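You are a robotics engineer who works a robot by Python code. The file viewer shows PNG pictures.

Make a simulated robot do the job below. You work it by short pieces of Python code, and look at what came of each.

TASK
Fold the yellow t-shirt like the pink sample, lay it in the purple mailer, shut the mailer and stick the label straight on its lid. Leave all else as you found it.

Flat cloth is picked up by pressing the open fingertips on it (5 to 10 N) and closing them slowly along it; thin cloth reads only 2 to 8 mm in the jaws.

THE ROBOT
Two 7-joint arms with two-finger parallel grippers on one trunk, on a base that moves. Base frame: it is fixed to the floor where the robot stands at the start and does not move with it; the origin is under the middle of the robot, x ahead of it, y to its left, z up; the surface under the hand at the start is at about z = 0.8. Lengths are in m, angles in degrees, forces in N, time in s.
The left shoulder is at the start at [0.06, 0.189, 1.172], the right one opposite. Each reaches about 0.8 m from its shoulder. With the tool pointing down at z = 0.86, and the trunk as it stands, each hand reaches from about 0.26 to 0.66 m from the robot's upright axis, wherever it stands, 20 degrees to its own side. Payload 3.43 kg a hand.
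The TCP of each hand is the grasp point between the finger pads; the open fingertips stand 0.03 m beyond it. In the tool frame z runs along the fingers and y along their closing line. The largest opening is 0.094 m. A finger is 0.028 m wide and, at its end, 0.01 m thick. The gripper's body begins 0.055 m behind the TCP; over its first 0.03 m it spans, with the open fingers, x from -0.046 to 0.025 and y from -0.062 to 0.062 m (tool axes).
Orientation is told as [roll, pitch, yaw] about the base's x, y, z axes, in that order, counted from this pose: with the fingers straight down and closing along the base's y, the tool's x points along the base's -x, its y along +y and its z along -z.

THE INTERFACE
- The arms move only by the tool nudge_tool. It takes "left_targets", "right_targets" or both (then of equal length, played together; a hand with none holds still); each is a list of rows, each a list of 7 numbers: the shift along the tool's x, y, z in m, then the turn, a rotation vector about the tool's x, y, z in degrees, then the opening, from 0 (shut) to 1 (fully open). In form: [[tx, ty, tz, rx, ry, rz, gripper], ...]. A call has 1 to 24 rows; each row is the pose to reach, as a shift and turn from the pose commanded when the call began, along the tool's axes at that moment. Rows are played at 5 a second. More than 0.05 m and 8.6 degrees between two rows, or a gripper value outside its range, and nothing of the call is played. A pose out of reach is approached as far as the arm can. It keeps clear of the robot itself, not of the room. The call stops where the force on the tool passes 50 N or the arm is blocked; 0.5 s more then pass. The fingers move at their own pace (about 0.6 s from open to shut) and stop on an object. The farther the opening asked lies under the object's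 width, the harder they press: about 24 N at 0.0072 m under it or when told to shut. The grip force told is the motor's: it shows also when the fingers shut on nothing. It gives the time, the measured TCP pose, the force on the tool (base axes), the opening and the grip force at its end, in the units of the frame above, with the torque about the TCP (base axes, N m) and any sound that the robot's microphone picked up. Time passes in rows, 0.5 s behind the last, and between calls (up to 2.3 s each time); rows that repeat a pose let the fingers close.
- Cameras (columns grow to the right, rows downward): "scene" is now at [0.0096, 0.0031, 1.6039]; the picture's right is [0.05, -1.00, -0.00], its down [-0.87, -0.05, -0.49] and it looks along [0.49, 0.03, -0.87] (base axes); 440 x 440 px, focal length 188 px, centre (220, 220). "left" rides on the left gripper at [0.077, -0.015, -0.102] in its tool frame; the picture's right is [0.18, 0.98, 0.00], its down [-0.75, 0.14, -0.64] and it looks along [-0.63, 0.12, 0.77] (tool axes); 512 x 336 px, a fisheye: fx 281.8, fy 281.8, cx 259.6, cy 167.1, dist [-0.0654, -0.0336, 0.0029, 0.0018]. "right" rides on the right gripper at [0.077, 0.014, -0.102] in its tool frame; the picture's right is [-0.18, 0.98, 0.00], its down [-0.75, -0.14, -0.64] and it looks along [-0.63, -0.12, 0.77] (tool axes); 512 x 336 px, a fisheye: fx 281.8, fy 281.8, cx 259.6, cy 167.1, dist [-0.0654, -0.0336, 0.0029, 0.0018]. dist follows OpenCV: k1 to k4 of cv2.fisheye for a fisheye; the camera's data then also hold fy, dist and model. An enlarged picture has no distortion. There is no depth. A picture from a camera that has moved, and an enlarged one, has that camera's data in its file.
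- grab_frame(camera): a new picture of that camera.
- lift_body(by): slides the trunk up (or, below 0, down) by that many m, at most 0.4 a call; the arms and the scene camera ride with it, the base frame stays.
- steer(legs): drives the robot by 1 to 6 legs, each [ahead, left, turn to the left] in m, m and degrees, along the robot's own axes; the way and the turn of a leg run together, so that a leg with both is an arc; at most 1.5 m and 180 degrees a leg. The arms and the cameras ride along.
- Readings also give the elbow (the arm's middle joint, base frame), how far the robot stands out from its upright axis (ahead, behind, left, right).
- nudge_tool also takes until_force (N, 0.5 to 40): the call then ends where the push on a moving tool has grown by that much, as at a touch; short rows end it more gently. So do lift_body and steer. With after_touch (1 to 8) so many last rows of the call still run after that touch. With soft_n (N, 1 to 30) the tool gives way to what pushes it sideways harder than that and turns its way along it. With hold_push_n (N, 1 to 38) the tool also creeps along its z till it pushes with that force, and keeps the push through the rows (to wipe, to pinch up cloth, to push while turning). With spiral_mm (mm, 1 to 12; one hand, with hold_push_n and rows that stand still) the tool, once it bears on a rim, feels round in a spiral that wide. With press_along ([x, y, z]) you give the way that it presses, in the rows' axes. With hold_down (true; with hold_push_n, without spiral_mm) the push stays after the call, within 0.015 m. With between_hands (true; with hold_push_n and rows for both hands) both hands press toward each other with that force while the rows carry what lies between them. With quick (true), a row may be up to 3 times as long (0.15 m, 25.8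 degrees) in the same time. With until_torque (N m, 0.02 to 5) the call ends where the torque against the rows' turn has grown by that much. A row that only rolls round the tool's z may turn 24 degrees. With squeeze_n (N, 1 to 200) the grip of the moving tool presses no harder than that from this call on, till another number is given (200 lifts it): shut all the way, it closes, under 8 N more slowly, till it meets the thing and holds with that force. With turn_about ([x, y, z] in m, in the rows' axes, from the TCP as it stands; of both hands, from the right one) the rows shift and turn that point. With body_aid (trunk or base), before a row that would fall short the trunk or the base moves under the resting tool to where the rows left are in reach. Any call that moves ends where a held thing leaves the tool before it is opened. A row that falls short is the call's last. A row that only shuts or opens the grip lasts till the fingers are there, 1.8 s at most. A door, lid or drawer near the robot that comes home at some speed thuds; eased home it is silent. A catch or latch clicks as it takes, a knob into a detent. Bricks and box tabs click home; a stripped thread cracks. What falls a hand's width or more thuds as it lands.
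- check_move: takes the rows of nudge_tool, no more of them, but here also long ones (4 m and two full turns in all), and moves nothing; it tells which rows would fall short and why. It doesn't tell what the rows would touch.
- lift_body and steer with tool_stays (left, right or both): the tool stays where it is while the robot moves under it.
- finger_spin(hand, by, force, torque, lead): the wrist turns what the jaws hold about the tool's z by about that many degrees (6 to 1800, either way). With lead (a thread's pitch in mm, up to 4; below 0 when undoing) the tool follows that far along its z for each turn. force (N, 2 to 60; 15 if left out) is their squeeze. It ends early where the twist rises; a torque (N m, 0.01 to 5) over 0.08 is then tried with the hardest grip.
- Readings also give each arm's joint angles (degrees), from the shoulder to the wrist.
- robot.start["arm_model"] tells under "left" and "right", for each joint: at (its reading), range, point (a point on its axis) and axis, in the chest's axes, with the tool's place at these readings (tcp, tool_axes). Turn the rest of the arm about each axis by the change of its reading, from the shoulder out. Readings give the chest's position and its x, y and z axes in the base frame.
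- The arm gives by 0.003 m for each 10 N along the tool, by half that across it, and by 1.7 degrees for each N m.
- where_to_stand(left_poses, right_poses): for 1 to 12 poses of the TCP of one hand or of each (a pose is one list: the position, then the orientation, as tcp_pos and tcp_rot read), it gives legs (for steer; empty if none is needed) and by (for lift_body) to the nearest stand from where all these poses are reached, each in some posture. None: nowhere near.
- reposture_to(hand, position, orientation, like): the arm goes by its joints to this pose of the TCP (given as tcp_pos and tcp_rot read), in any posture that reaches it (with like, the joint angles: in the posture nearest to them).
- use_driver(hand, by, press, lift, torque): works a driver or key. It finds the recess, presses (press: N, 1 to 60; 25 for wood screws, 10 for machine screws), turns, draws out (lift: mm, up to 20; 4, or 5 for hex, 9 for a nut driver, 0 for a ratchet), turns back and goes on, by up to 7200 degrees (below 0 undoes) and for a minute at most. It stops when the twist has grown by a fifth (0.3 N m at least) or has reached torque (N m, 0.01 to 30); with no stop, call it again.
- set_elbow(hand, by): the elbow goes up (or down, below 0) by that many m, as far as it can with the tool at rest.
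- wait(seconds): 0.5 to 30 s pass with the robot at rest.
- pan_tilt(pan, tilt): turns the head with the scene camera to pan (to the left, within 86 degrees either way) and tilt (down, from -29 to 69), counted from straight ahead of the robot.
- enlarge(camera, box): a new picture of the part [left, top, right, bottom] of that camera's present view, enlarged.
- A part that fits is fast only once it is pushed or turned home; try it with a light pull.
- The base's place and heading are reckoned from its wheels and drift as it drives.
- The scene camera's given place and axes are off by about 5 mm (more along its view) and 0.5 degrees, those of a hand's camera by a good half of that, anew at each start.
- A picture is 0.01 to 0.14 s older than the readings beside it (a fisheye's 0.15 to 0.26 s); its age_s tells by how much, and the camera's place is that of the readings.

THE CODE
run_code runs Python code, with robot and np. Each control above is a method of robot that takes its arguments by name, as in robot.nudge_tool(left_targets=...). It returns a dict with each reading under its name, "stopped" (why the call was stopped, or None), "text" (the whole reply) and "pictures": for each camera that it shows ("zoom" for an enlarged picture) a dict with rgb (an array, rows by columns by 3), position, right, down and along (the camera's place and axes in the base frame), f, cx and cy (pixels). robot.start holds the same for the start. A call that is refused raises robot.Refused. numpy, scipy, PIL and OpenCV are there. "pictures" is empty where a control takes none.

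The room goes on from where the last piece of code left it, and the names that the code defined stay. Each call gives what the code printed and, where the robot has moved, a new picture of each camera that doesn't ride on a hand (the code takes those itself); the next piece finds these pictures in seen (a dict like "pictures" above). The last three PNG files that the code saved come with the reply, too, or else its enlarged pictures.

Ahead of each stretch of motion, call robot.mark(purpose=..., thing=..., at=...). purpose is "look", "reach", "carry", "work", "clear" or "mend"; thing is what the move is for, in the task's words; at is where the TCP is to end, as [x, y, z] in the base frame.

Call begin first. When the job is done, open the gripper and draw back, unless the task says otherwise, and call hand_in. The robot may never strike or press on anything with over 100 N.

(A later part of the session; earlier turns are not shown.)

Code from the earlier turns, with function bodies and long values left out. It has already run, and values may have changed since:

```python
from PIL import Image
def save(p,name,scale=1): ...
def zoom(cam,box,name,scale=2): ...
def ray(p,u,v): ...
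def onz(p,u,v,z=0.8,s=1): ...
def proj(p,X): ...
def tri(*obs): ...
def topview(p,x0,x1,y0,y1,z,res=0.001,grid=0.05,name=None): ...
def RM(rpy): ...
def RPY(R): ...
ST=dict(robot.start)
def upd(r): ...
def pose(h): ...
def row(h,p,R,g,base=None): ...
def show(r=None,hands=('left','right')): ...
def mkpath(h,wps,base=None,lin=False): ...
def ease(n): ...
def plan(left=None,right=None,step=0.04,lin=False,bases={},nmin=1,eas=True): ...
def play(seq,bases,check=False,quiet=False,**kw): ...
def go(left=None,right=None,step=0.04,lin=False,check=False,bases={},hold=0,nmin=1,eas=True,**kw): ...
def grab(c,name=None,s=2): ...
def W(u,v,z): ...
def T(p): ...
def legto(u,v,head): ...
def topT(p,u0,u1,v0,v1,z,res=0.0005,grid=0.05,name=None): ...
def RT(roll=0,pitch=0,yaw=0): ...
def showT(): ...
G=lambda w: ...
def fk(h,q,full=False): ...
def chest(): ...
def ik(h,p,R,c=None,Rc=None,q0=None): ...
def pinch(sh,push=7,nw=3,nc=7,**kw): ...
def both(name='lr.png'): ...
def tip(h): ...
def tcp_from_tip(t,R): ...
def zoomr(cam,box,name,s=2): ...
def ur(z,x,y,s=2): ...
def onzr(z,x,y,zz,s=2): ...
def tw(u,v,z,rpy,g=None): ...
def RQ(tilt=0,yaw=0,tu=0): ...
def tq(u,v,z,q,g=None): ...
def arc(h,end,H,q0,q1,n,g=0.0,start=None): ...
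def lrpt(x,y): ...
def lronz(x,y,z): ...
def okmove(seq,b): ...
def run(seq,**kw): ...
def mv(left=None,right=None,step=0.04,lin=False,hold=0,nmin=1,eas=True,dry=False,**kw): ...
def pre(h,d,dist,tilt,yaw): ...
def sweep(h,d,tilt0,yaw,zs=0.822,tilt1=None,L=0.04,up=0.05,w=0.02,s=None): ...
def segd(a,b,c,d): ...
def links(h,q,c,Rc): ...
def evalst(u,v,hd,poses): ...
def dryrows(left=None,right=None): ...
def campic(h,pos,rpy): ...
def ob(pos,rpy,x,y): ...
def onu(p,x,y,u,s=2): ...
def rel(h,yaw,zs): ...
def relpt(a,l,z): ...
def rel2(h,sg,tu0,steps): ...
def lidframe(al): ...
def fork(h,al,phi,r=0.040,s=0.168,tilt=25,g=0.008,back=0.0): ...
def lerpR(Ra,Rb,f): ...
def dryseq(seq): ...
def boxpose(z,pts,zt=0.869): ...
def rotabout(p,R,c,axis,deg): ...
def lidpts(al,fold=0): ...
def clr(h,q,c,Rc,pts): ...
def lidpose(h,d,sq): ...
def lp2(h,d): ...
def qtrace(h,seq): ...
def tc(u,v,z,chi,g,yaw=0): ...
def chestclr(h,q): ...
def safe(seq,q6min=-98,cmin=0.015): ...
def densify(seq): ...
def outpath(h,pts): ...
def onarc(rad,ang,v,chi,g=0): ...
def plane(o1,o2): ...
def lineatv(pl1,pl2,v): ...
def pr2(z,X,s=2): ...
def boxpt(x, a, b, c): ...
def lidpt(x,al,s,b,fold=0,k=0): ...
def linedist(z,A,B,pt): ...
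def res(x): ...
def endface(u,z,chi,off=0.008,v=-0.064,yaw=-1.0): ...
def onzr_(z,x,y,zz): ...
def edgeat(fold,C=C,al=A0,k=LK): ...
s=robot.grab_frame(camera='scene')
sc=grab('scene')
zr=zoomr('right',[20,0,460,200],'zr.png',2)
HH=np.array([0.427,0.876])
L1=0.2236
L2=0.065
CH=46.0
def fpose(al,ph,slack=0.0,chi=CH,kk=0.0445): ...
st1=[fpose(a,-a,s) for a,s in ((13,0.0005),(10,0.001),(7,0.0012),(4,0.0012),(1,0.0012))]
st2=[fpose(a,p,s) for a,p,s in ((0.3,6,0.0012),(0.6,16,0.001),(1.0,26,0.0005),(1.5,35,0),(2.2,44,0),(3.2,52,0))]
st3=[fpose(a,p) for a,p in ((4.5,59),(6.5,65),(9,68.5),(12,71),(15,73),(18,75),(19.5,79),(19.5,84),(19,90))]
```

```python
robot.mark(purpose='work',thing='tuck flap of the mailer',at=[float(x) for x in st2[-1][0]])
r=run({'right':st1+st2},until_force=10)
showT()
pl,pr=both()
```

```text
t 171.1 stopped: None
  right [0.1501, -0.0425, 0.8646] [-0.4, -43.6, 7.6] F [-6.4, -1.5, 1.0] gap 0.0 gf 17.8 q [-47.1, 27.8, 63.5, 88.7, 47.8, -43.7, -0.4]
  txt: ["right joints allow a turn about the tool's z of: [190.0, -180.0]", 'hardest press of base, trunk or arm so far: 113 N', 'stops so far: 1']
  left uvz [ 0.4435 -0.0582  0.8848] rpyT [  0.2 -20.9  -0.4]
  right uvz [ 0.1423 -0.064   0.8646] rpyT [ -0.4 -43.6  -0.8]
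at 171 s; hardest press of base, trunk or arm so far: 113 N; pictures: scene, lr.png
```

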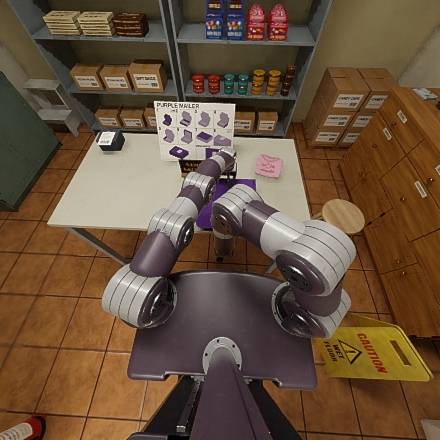

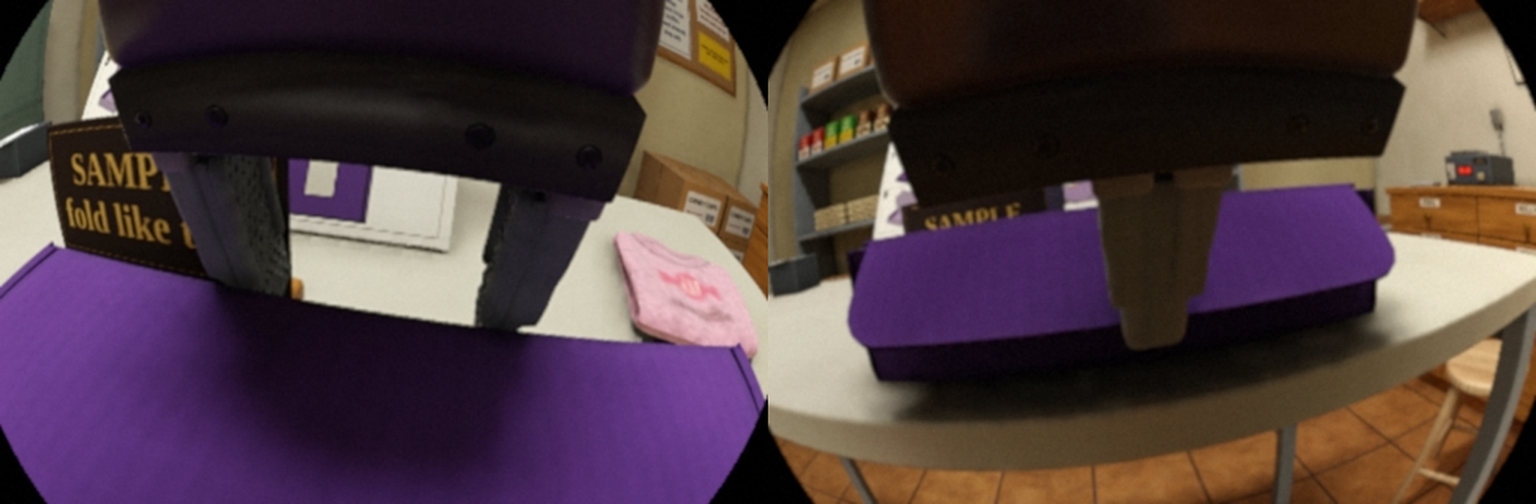

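```python
from PIL import ImageDraw
def overlay(p,lines,name,s=3,gain=1.8):
    im=Image.fromarray(np.clip((p['rgb'][::-1,::-1]/255.)**(1/gain)*255,0,255).astype('uint8')); w,h=im.size; im=im.resize((w*s,h*s),Image.LANCZOS); d=ImageDraw.Draw(im)
    for (u,z,col) in lines:
        P=np.array([W(u+(v+0.064)*np.tan(np.radians(1.0)),v,z) for v in np.linspace(-0.064-0.138,-0.064+0.138,13)]); uv=proj(p,P)
        for x,y in uv: X=(w-1-x+0.5)*s; Y=(h-1-y+0.5)*s; d.ellipse([X-2,Y-2,X+2,Y+2],fill=col)
    im.save(name)
def cfg(al,ph):
    a=np.radians(al); f=np.radians(ph); Cc=HH+L1*np.array([-np.cos(a),np.sin(a)]); return Cc,Cc+L2*np.array([-np.cos(f),-np.sin(f)])
c_,e_=cfg(3.2,52)
overlay(pr,[(*c_,'red'),(*e_,'lime'),(0.203,0.807,'cyan'),(0.203,0.875,'yellow')],'ov.png')
print(robot.wait(seconds=0.5)['text'] if False else '')
print({k:ST[k] for k in ST if 'force' in k or 'torque' in k})
```

```text
{'left_wrist_force': [7.0, 1.1, 1.1], 'left_ft_torque': [0.02, -0.1, 0.05], 'left_gripper_force': 0.0, 'right_wrist_force': [-6.4, -1.5, 1.0], 'right_ft_torque': [-0.04, 0.15, 0.01], 'right_gripper_force': 17.8, 'left_mean force': [-0.7, 1.57, -0.17], 'right_mean force': [0.32, -1.23, 0.05]}
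at 171 s; hardest press of base, trunk or arm so far: 113 N; pictures: ov.png
```

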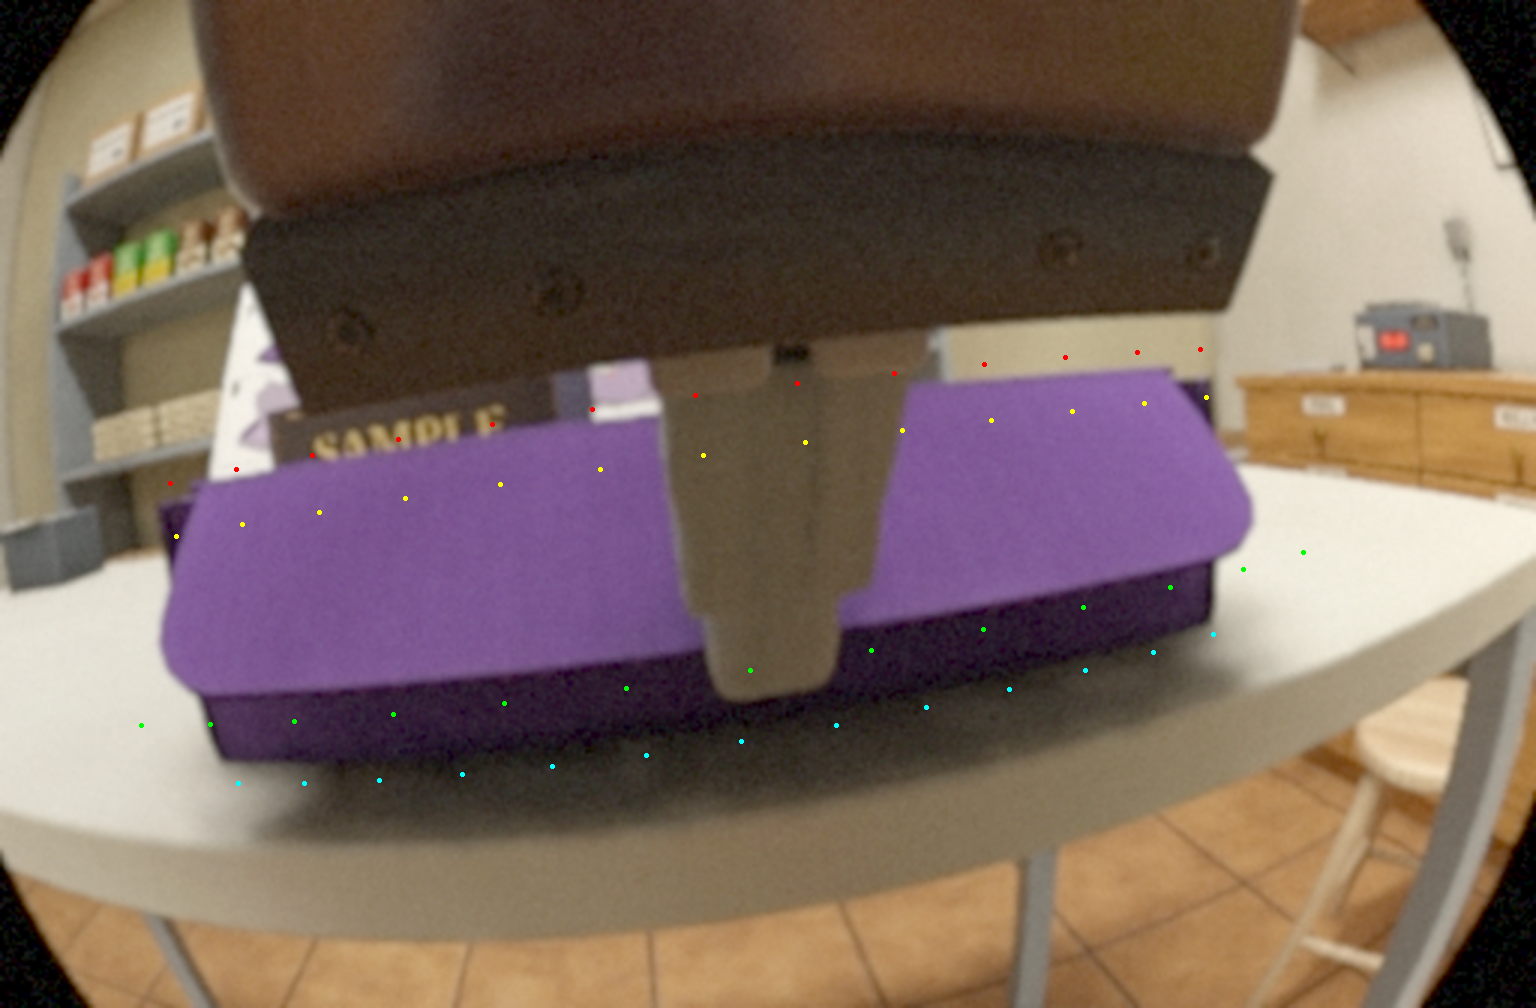

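```python
from scipy.optimize import least_squares
def P3(p,X,s=3):
    h,w=p['rgb'].shape[:2]; uv=proj(p,X); return np.stack([(w-1-uv[:,0]+0.5)*s,(h-1-uv[:,1]+0.5)*s],1)
def wallfit(p,obs,s=3,Wd=0.30,Hh=0.068):
    def f(x):
        u0,v0,z0,yw=x; pts=[]
        for (sv,top) in ((1,0),(-1,0),(1,1),(-1,1)):
            pts.append(W(u0-sv*Wd/2*np.sin(yw),v0+sv*Wd/2*np.cos(yw),z0+top*Hh))
        return (P3(p,np.array(pts),s)-np.array(obs)).ravel()
    r=least_squares(f,[0.205,-0.064,0.805,0]); return r.x.round(4),np.degrees(r.x[3]).round(2),r.fun.round(1)
print(wallfit(pr,[(222,758),(1213,620),(163,505),(1210,380)]))
p_,R_=pose('right')
for off in (0.014,0.011,0.009,0.0,-0.014): print(off,P3(pr,np.array([p_+R_[:,2]*0.03+R_[:,0]*off+R_[:,1]*y for y in (-0.01,0,0.01)])).round(0).tolist())
print('tip',T(tip('right')))
```

```text
(array([ 0.2158, -0.0601,  0.8109, -0.0505]), np.float64(-2.9), array([-4.6, -9.2,  4.9, -9.3,  1.5, 15.6, -1.2,  2.3]))
0.014 [[821.0, 701.0], [764.0, 711.0], [707.0, 720.0]]
0.011 [[817.0, 686.0], [761.0, 696.0], [704.0, 705.0]]
0.009 [[815.0, 676.0], [759.0, 686.0], [703.0, 695.0]]
0.0 [[804.0, 634.0], [750.0, 643.0], [695.0, 651.0]]
-0.014 [[788.0, 572.0], [736.0, 580.0], [684.0, 588.0]]
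tip [ 0.163  -0.0645  0.8429]
at 171 s; hardest press of base, trunk or arm so far: 113 N; pictures: none, as the robot has not moved
```

```python
def o3(p,x,y,s=3):
    h,w=p['rgb'].shape[:2]; return (p,(w-1-(x/s-0.5)),(h-1-(y/s-0.5)),1)
for n,a,b in (('TL',(158,549),(163,505)),('TR',(569,475),(1210,380)),('BL',(180,646),(222,758)),('BR',(571,563),(1213,620))):
    X,e=tri(ur(zr,*a),o3(pr,*b)); print(n,T(X).round(4),e)
z2=zoomr('right',[60,60,470,260],'z2.png',2)
im=np.array(Image.open('z2.png'))/255.; Image.fromarray((im**(1/1.8)*255).astype('uint8')).save('z2.png')
sc=grab('scene'); zs=zoom('scene',[180,160,280,260],'zs.png',2)
```

```text
TL [0.2116 0.0837 0.8834] [0.0018, 0.0018]
TR [ 0.2067 -0.2111  0.8795] [0.0015, 0.0015]
BL [0.2101 0.0827 0.8124] [0.0021, 0.0021]
BR [ 0.2002 -0.2034  0.8112] [0.0017, 0.0017]
at 171 s; hardest press of base, trunk or arm so far: 113 N; pictures: z2.png, zs.png
```

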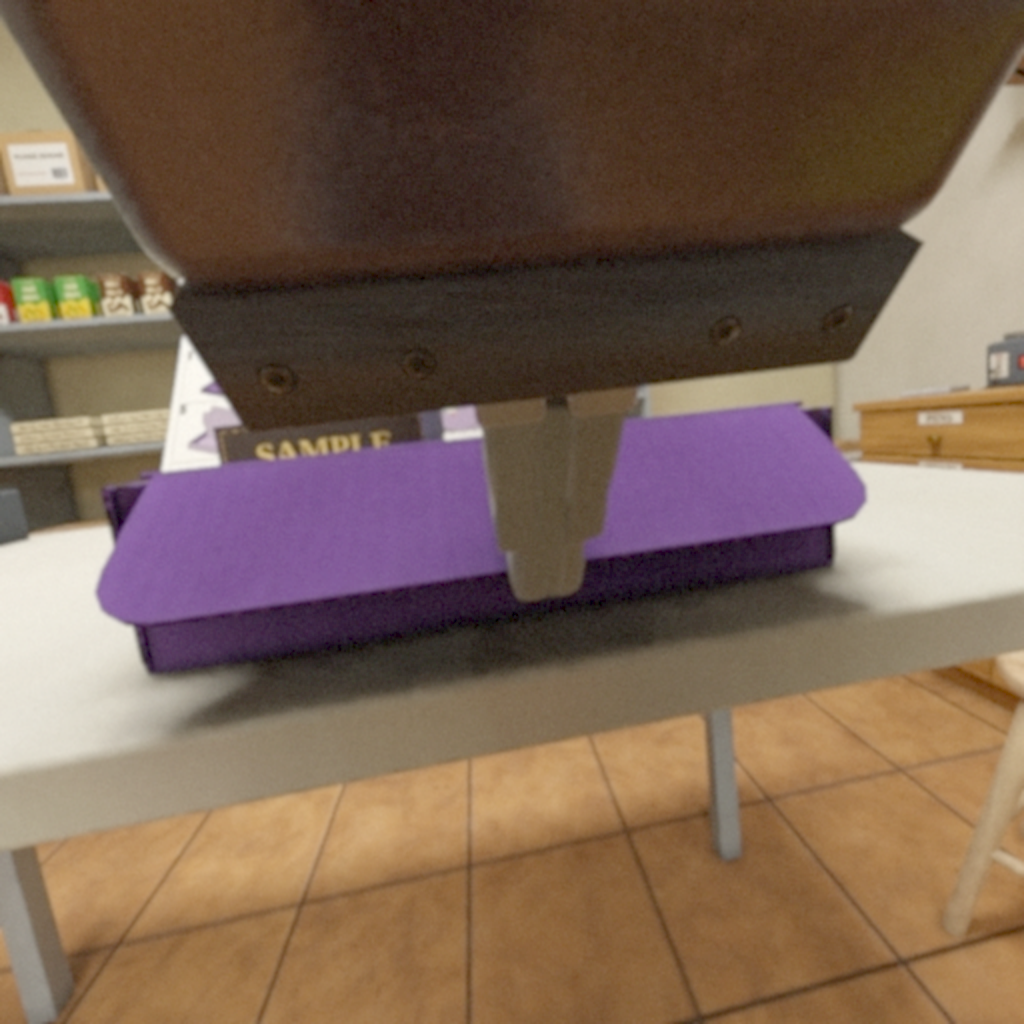

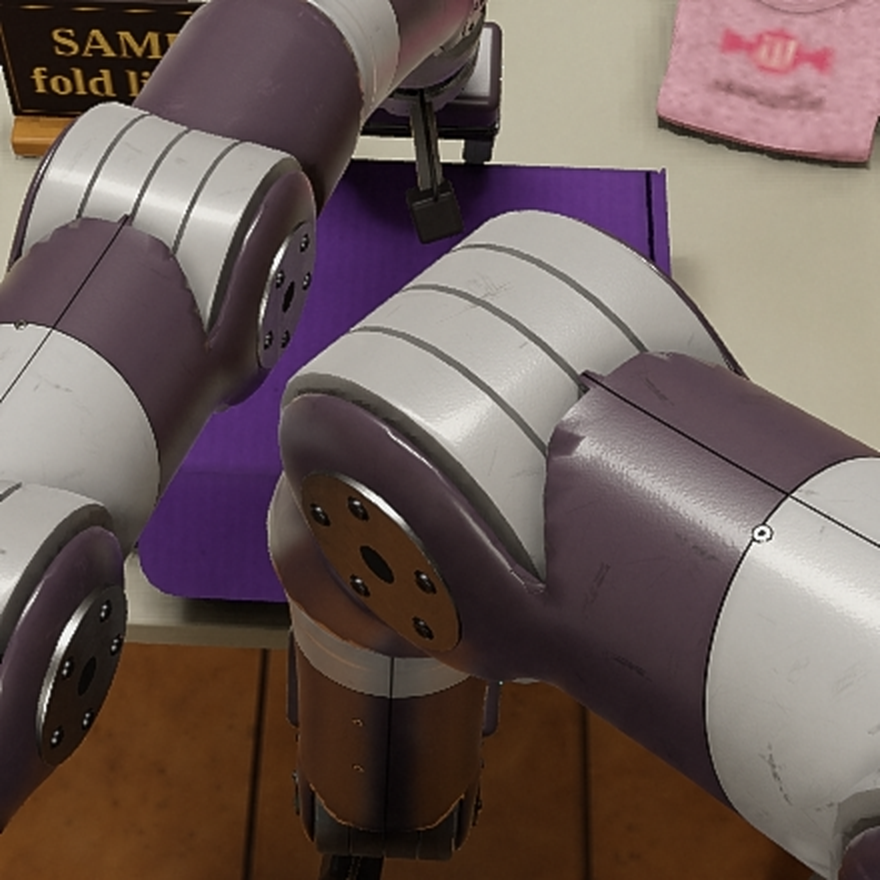

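```python
HH=np.array([0.430,0.878]); L1=0.219
def fp2(al,ph,kk=0.050): return fpose(al,ph,kk=kk)
st3=[fp2(a,p) for a,p in ((2.4,49),(3.3,56),(4.8,63),(7,68),(10,71),(13,72.5),(16,73.5),(18.5,74.5),(20,76))]
print('now',T(pose('right')[0]).round(4))
for s_ in st3: print(T(s_[0]).round(4))
if safe({'right':st3}):
    robot.mark(purpose='work',thing='tuck flap of the mailer',at=[float(x) for x in st3[-1][0]])
    r=run({'right':st3},until_force=10)
    showT(); print(ST['left_wrist_force'])
    pl,pr=both()
    c_,e_=cfg(20,76)
    overlay(pr,[(c_[0],c_[1]+0.004,'red'),(e_[0],e_[1]+0.004,'lime'),(0.209,0.811,'cyan'),(0.209,0.882,'yellow')],'ov.png')
```

```text
now [ 0.1423 -0.064   0.8646]
[ 0.1475 -0.0635  0.8613]
[ 0.1525 -0.0635  0.861 ]
[ 0.1582 -0.0635  0.8636]
[ 0.163  -0.0635  0.8702]
[ 0.1671 -0.0635  0.8806]
[ 0.1707 -0.0635  0.8914]
[ 0.1744 -0.0635  0.9023]
[ 0.178  -0.0635  0.9112]
[ 0.1812 -0.0635  0.9162]
right min q6 -43.9 min chest clr 0.054 last q [-41.5  21.5  57.3  92.8  48.6 -38.1  -9. ]
t 174.5 stopped: None
  right [0.1909, -0.0355, 0.9171] [0.6, -44.5, 6.9] F [-0.1, -0.1, -0.2] gap 0.0 gf 17.4 q [-41.5, 21.3, 57.5, 92.9, 48.1, -38.7, -8.2]
  txt: ["right joints allow a turn about the tool's z of: [200.0, -170.0]", 'hardest press of base, trunk or arm so far: 113 N', 'stops so far: 1']
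  left uvz [ 0.4418 -0.0584  0.8834] rpyT [  0.3 -20.6  -0.5]
  right uvz [ 0.1837 -0.063   0.9171] rpyT [  0.6 -44.5  -1.5]
[0.2, 0.5, 0.7]
at 175 s; hardest press of base, trunk or arm so far: 113 N; pictures: scene, lr.png, ov.png
```

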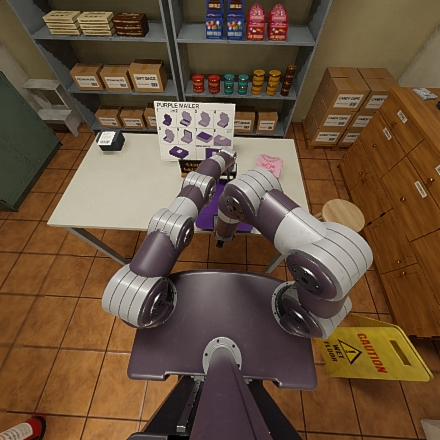

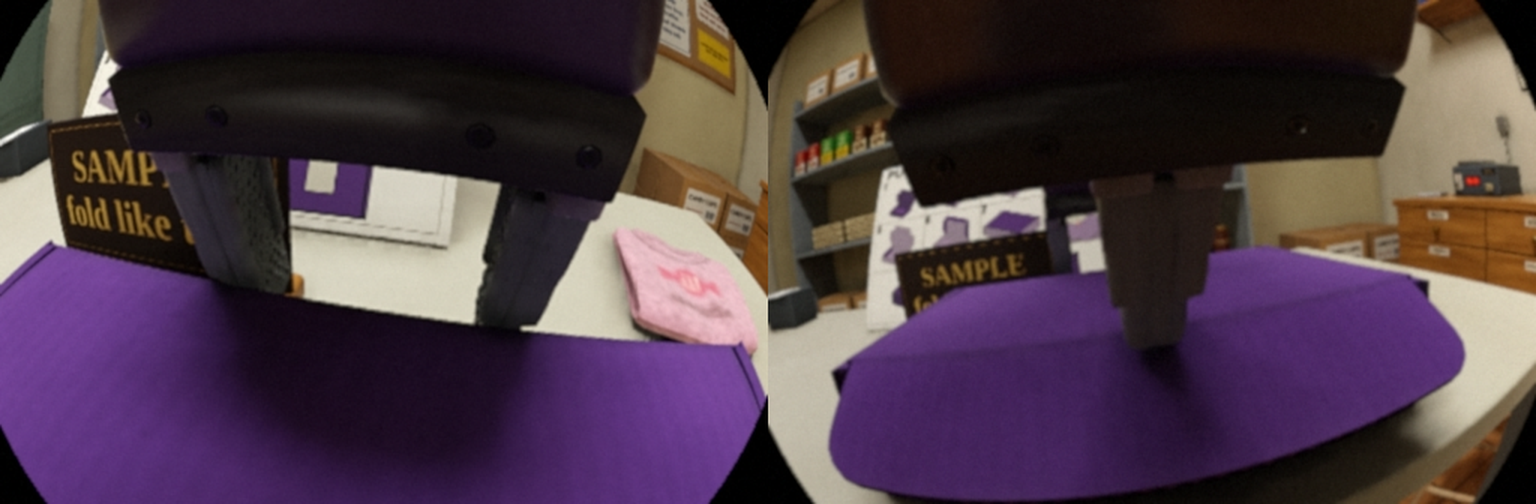

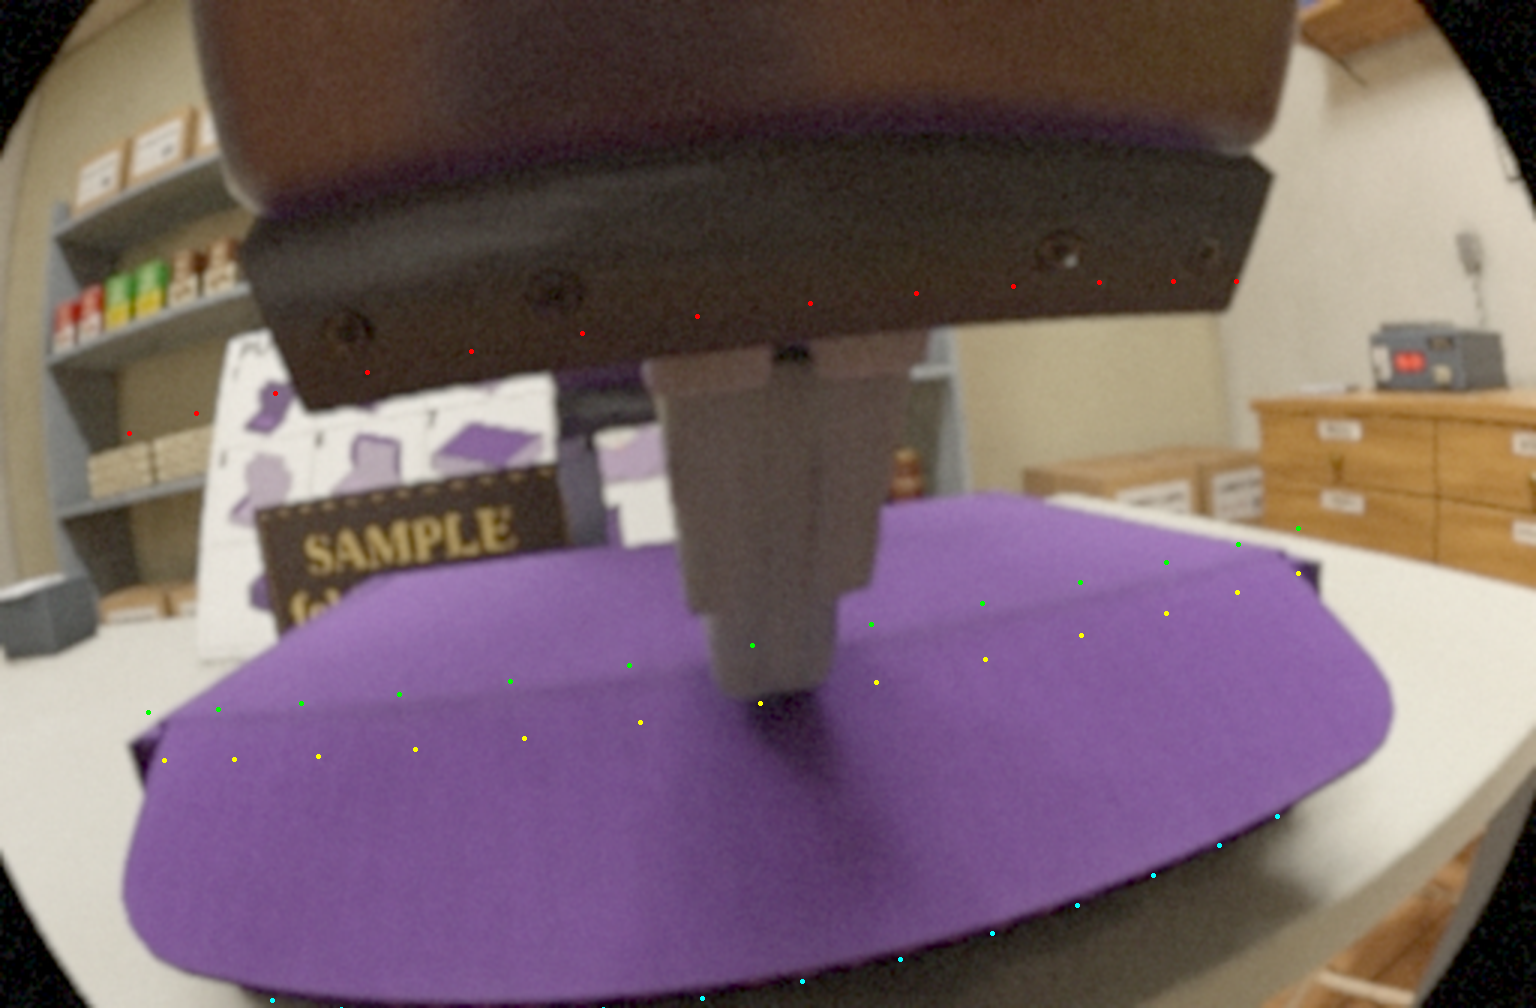

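```python
def rayuz(p,x,y,s=3):
    q=o3(p,x,y,s); o,d=ray(p,q[1],q[2]); return T(o),T(d)
o,d=rayuz(pr,860,640); print('cam',o.round(4))
for u in (0.208,0.211,0.214): print('crease',(o+d*(u-o[0])/d[0]).round(4))
Cc=o+d*(0.2115-o[0])/d[0]
o,d=rayuz(pr,860,962)
for u in (0.145,0.15,0.155,0.16,0.165):
    E=o+d*(u-o[0])/d[0]; print('edge',E.round(4),np.hypot(*(E-Cc)[[0,2]]).round(4),np.degrees(np.arctan2(Cc[2]-E[2],Cc[0]-E[0])).round(1))
for n,b in (('TL',(130,741)),('TR',(1320,565))):
    o,d=rayuz(pr,*b); print(n,[(o+d*(u-o[0])/d[0]).round(4) for u in (0.205,0.21)])
sc=grab('scene'); zs=zoom('scene',[180,160,280,260],'zs.png',2)
```

```text
cam [ 0.0578 -0.0475  0.936 ]
crease [ 0.208  -0.0844  0.8913]
crease [ 0.211  -0.0852  0.8904]
crease [ 0.214  -0.0859  0.8895]
edge [ 0.145  -0.0649  0.8652] 0.0711 20.7
edge [ 0.15   -0.0659  0.8611] 0.068 25.3
edge [ 0.155  -0.0669  0.8571] 0.0655 30.4
edge [ 0.16   -0.0679  0.853 ] 0.0636 35.9
edge [ 0.165  -0.0689  0.849 ] 0.0622 41.6
TL [array([0.205 , 0.0791, 0.889 ]), array([0.21  , 0.0834, 0.8874])]
TR [array([ 0.205 , -0.21  ,  0.8829]), array([ 0.21  , -0.2155,  0.8811])]
at 175 s; hardest press of base, trunk or arm so far: 113 N; pictures: zs.png
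```

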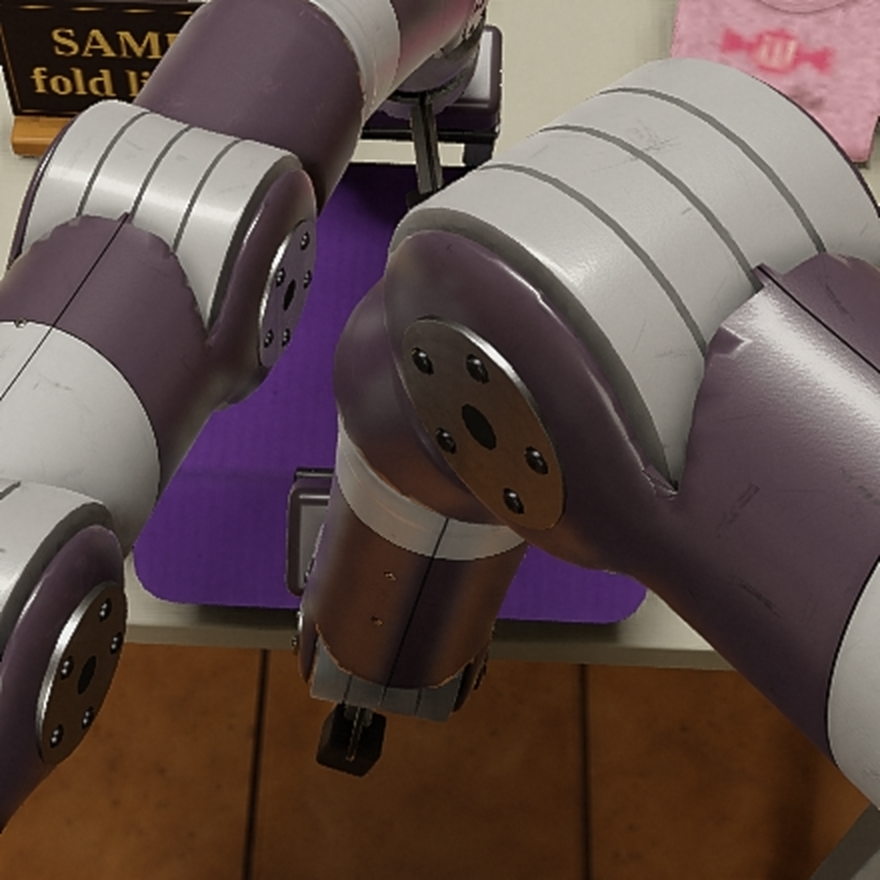

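```python
def kf(u,z,chi): return endface(u,z,chi,off=-0.014)
def frontpose(al,ph,d=0.008,chi=65):
    c_,e_=cfg(al,ph); k=np.radians(chi); K=e_+d*np.array([np.cos(k),-np.sin(k)]); return kf(K[0],K[1],chi)
HH=np.array([0.4285,0.878])
print(cfg(1.8,30))
ap=[kf(0.185,0.898,52),kf(0.155,0.882,58),kf(0.141,0.861,63),kf(0.143,0.846,65),kf(0.152,0.8445,65)]
seq,b=plan(None,ap,step=0.025)
lf=[frontpose(a,p) for a,p in ((2.2,31),(4,31),(7,31.5),(10,33),(13,36),(16,41))]
for s_ in lf: print(T(s_[0]).round(4))
if safe({'right':seq['right']+lf}):
    robot.mark(purpose='mend',thing='tuck flap of the mailer',at=[float(x) for x in ap[-1][0]])
    r=run(seq)
    if r and not r['stopped']:
        robot.mark(purpose='work',thing='tuck flap of the mailer',at=[float(x) for x in lf[-1][0]])
        r=run({'right':lf},until_force=18)
    showT(); print(ST['left_wrist_force'])
    pl,pr=both()
    c_,e_=cfg(16,41)
    overlay(pr,[(c_[0],c_[1]+0.004,'red'),(e_[0],e_[1]+0.004,'lime'),(0.207,0.811,'cyan'),(0.207,0.882,'yellow')],'ov.png')
```

```text
(array([0.2096, 0.8849]), array([0.1533, 0.8524]))
[ 0.132  -0.0636  0.867 ]
[ 0.1323 -0.0636  0.8738]
[ 0.1337 -0.0636  0.8847]
[ 0.1363 -0.0636  0.8946]
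[ 0.1405 -0.0636  0.9031]
[ 0.1469 -0.0636  0.9097]
right min q6 -37.2 min chest clr 0.067 last q [-38.8  24.5  43.  101.8  59.8 -18.  -22.2]
t 176.3 stopped: None
  right [0.1348, -0.045, 0.8654] [-0.3, -24.9, 7.5] F [0.1, 0.4, -0.1] gap 0.0 gf 17.9 q [-41.4, 26.3, 53.6, 94.5, 52.1, -21.2, -11.2]
  txt: ["right joints allow a turn about the tool's z of: [240.0, -170.0]", 'hardest press of base, trunk or arm so far: 113 N', 'stops so far: 1']
t 178.8 stopped: None
  right [0.1527, -0.0419, 0.9099] [0.2, -24.8, 7.3] F [-5.5, -1.4, 0.2] gap 0.0 gf 18.1 q [-39.0, 24.1, 43.1, 102.4, 59.2, -17.9, -21.3]
  txt: ["right joints allow a turn about the tool's z of: [260.0, -170.0]", 'hardest press of base, trunk or arm so far: 113 N', 'stops so far: 1']
  left uvz [ 0.4429 -0.0583  0.8847] rpyT [  0.2 -20.9  -0.5]
  right uvz [ 0.1449 -0.0638  0.9099] rpyT [  0.2 -24.8  -1.1]
[4.4, 1.1, 0.9]
at 179 s; hardest press of base, trunk or arm so far: 113 N; pictures: scene, lr.png, ov.png
```

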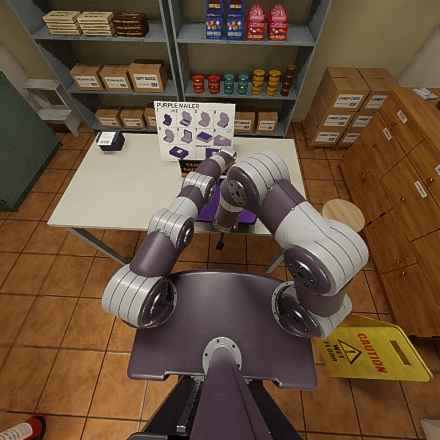

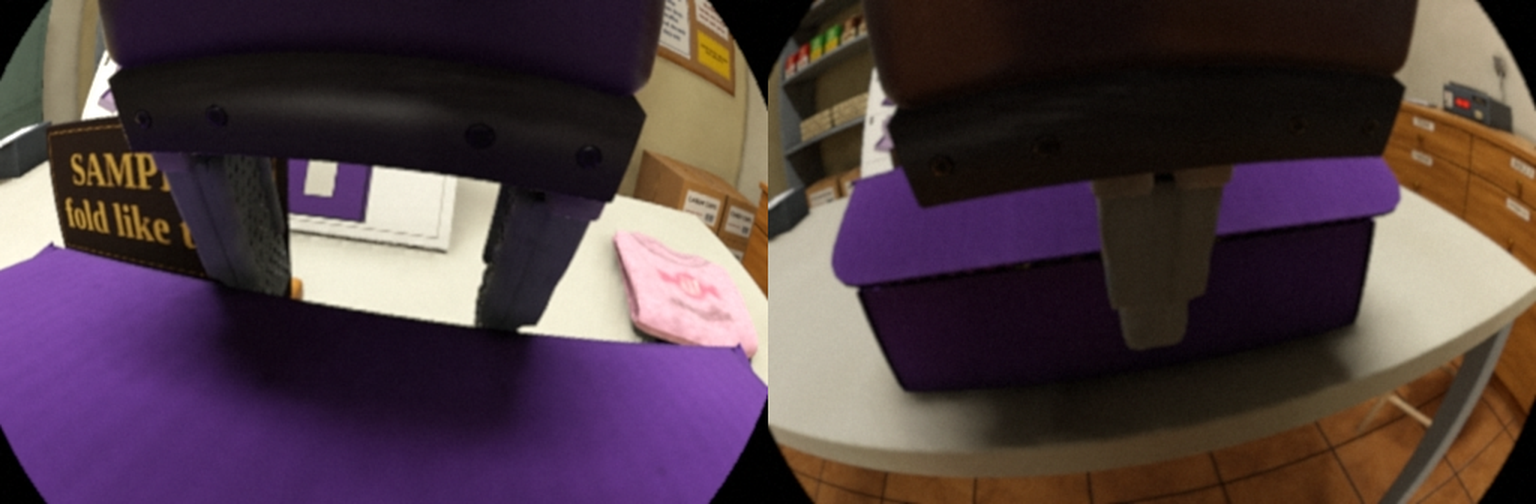

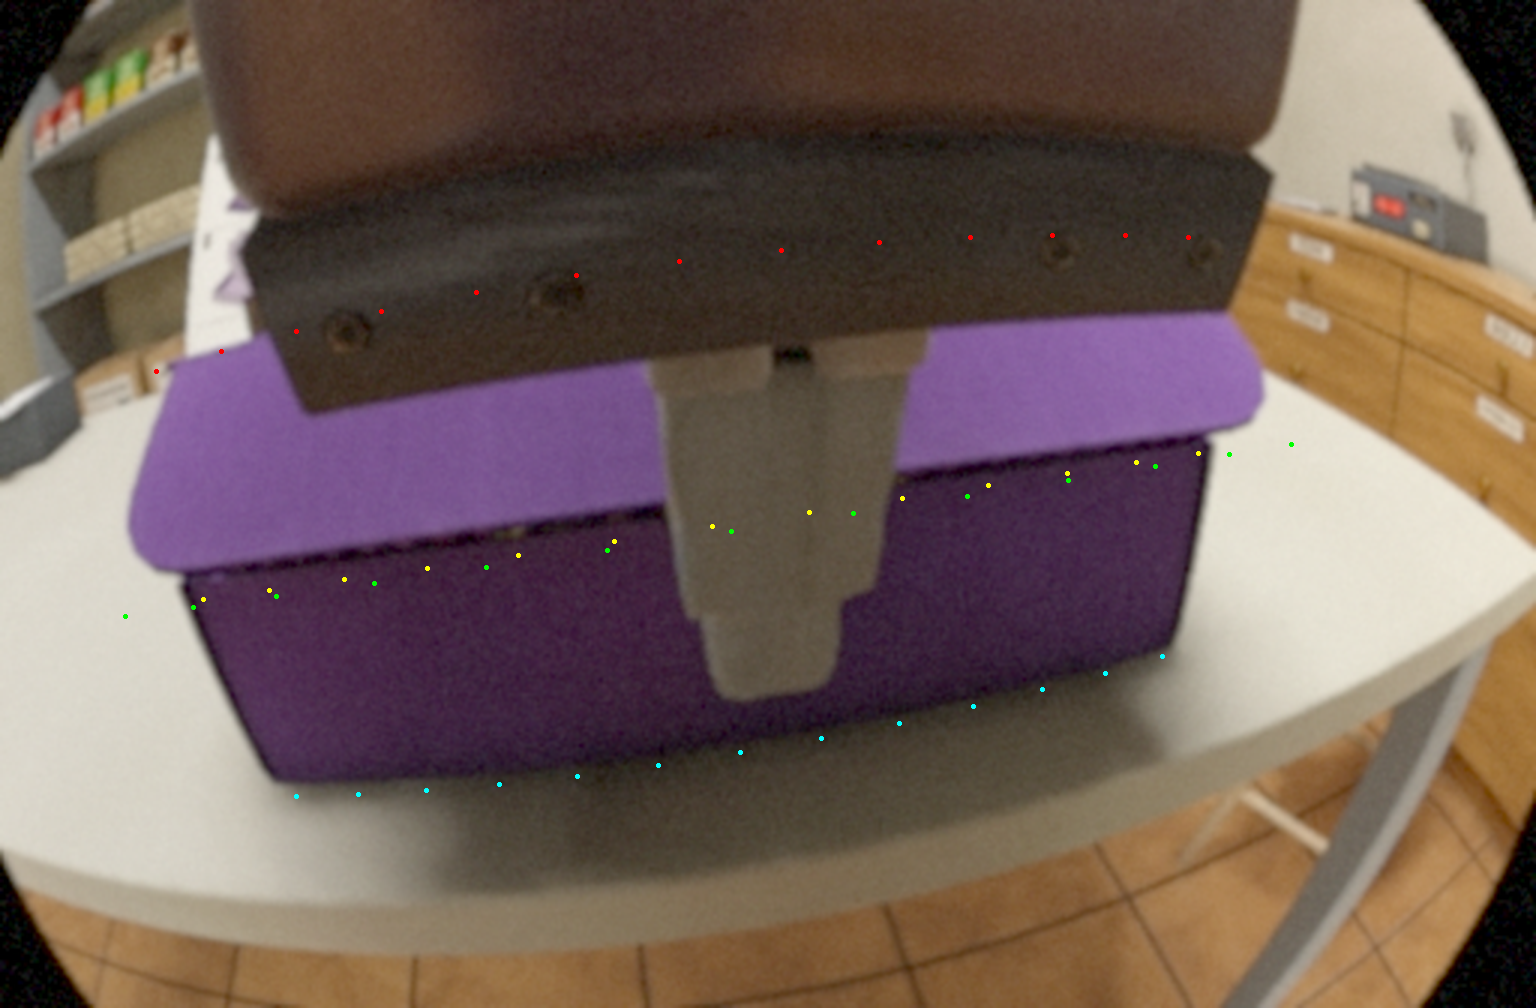

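```python
def edge_on_finger(p,x,y,xo=-0.014):
    q=o3(p,x,y); o,d=ray(p,q[1],q[2]); P,R=pose('right'); t=(xo-(o-P)@R[:,0])/(d@R[:,0]); X=o+d*t
    return T(X).round(4),round(float(0.03-(X-P)@R[:,2]),4)
print(edge_on_finger(pr,780,485),edge_on_finger(pr,780,485,-0.011))
print('now',T(pose('right')[0]).round(4),T(frontpose(17.5,37,0.016)[0]).round(4))
lf=[frontpose(a,p,0.016) for a,p in ((19.5,43),(21.7,52),(23.5,62),(24.5,72),(24.7,81))]
for s_ in lf: print(T(s_[0]).round(4))
if safe({'right':lf}):
    robot.mark(purpose='work',thing='tuck flap of the mailer',at=[float(x) for x in lf[-1][0]])
    r=run({'right':lf},until_force=10)
    showT(); print(ST['left_wrist_force'])
    pl,pr=both()
    c_,e_=cfg(24.7,81)
    overlay(pr,[(c_[0],c_[1]+0.004,'red'),(e_[0],e_[1]+0.004,'lime'),(0.207,0.811,'cyan'),(0.207,0.882,'yellow')],'ov.png')
```

```text
(array([ 0.1592, -0.0717,  0.9121]), 0.0259) (array([ 0.155, -0.071,  0.914]), 0.0294)
now [ 0.1449 -0.0638  0.9099] [ 0.1491 -0.0636  0.9115]
[ 0.1559 -0.0636  0.9135]
[ 0.1664 -0.0636  0.9145]
[ 0.1785 -0.0636  0.9147]
[ 0.1905 -0.0636  0.9138]
[ 0.2008 -0.0636  0.9121]
right min q6 -17.3 min chest clr 0.12 last q [-33.4  34.7  29.7 100.1  67.3 -14.7 -35.5]
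t 181.6 stopped: None
  right [0.2086, -0.0335, 0.9132] [0.1, -25.2, 7.4] F [-3.7, -1.4, -0.1] gap 0.0 gf 17.4 q [-33.5, 34.1, 30.1, 100.3, 66.3, -14.9, -34.4]
  txt: ["right joints allow a turn about the tool's z of: [280.0, -150.0]", 'hardest press of base, trunk or arm so far: 113 N', 'stops so far: 1']
  left uvz [ 0.4429 -0.0583  0.885 ] rpyT [  0.3 -20.9  -0.7]
  right uvz [ 0.2015 -0.0636  0.9132] rpyT [  0.1 -25.2  -1. ]
[3.8, 1.3, 1.7]
at 182 s; hardest press of base, trunk or arm so far: 113 N; pictures: scene, lr.png, ov.png
```

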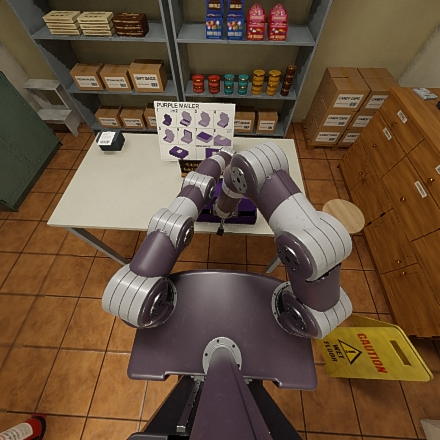

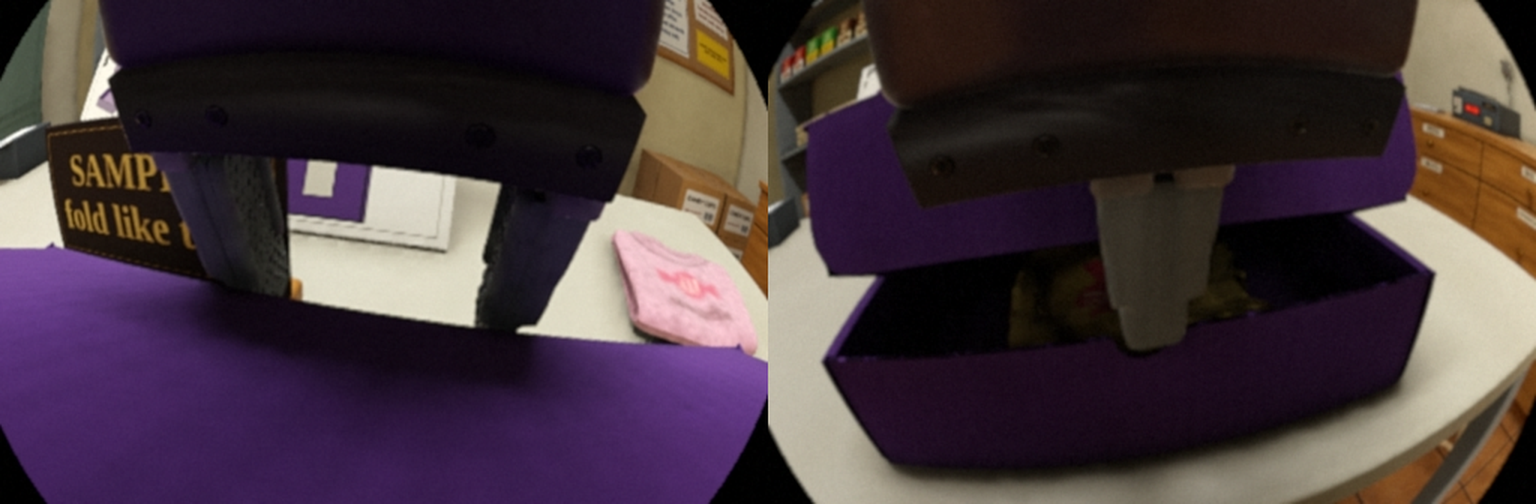

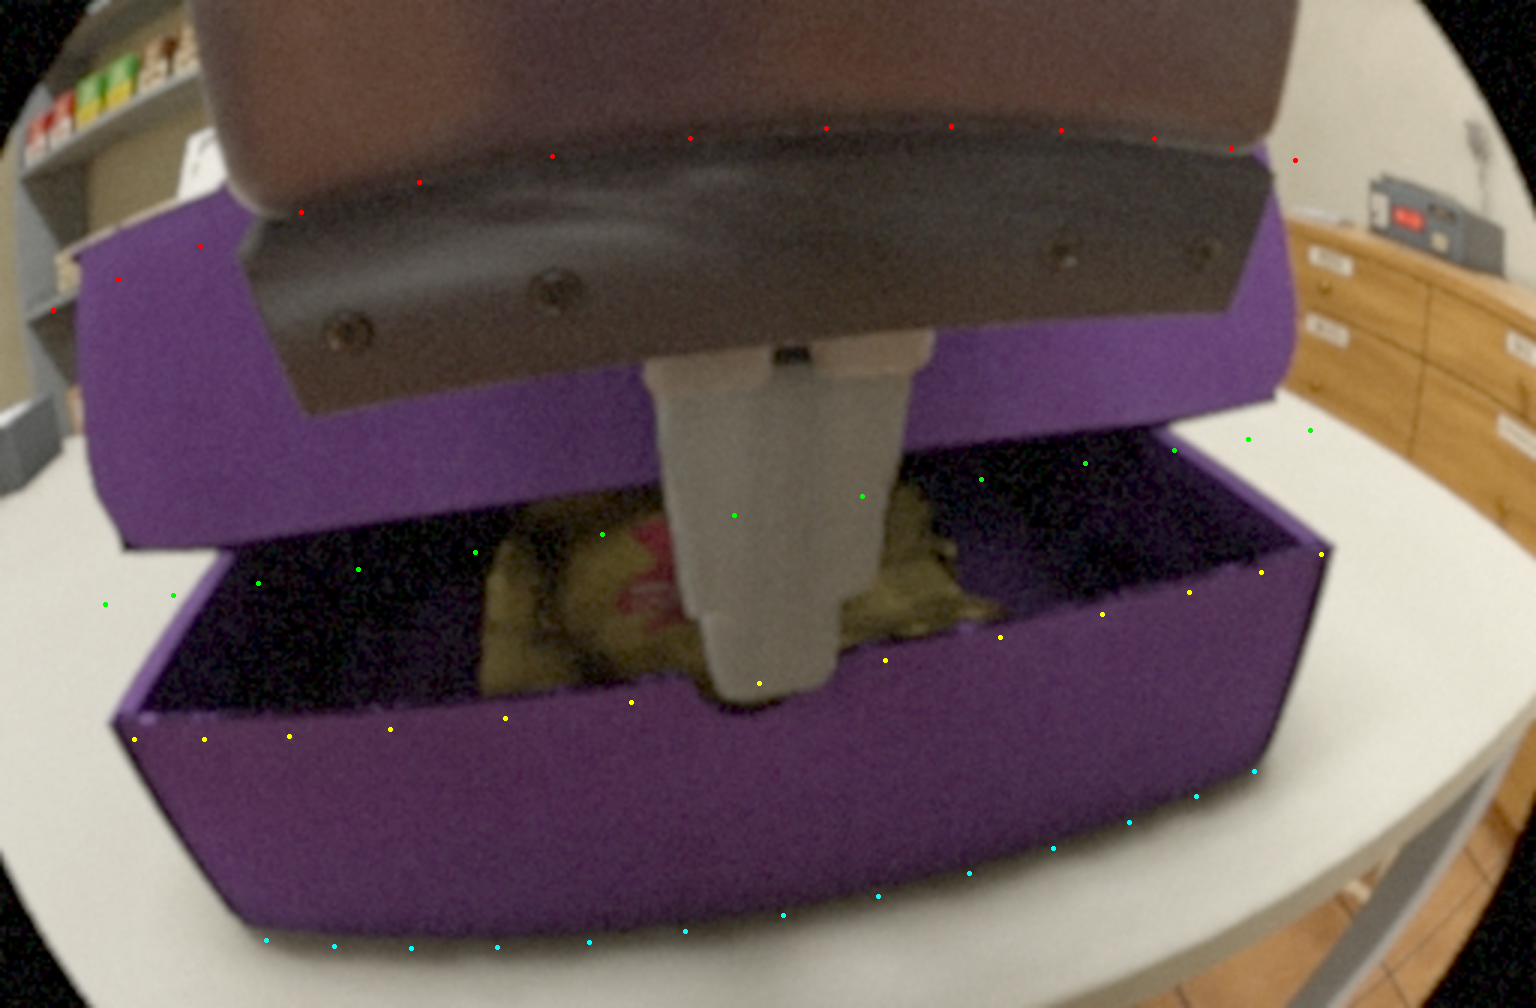

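```python
def bright(n,g=1.8):
    im=np.array(Image.open(n).convert('RGB'))/255.; Image.fromarray((im**(1/g)*255).astype('uint8')).save(n)
za=zoomr('right',[380,80,512,212],'za.png',1.5); bright('za.png')
zb=zoomr('right',[40,130,172,262],'zb.png',1.5); bright('zb.png')
sc=grab('scene'); zs=zoom('scene',[180,160,280,260],'zs.png',2)
print(edge_on_finger(pr,780,466))
```

```text
(array([ 0.2138, -0.0716,  0.9196]), 0.0305)
at 182 s; hardest press of base, trunk or arm so far: 113 N; pictures: za.png, zb.png, zs.png
```

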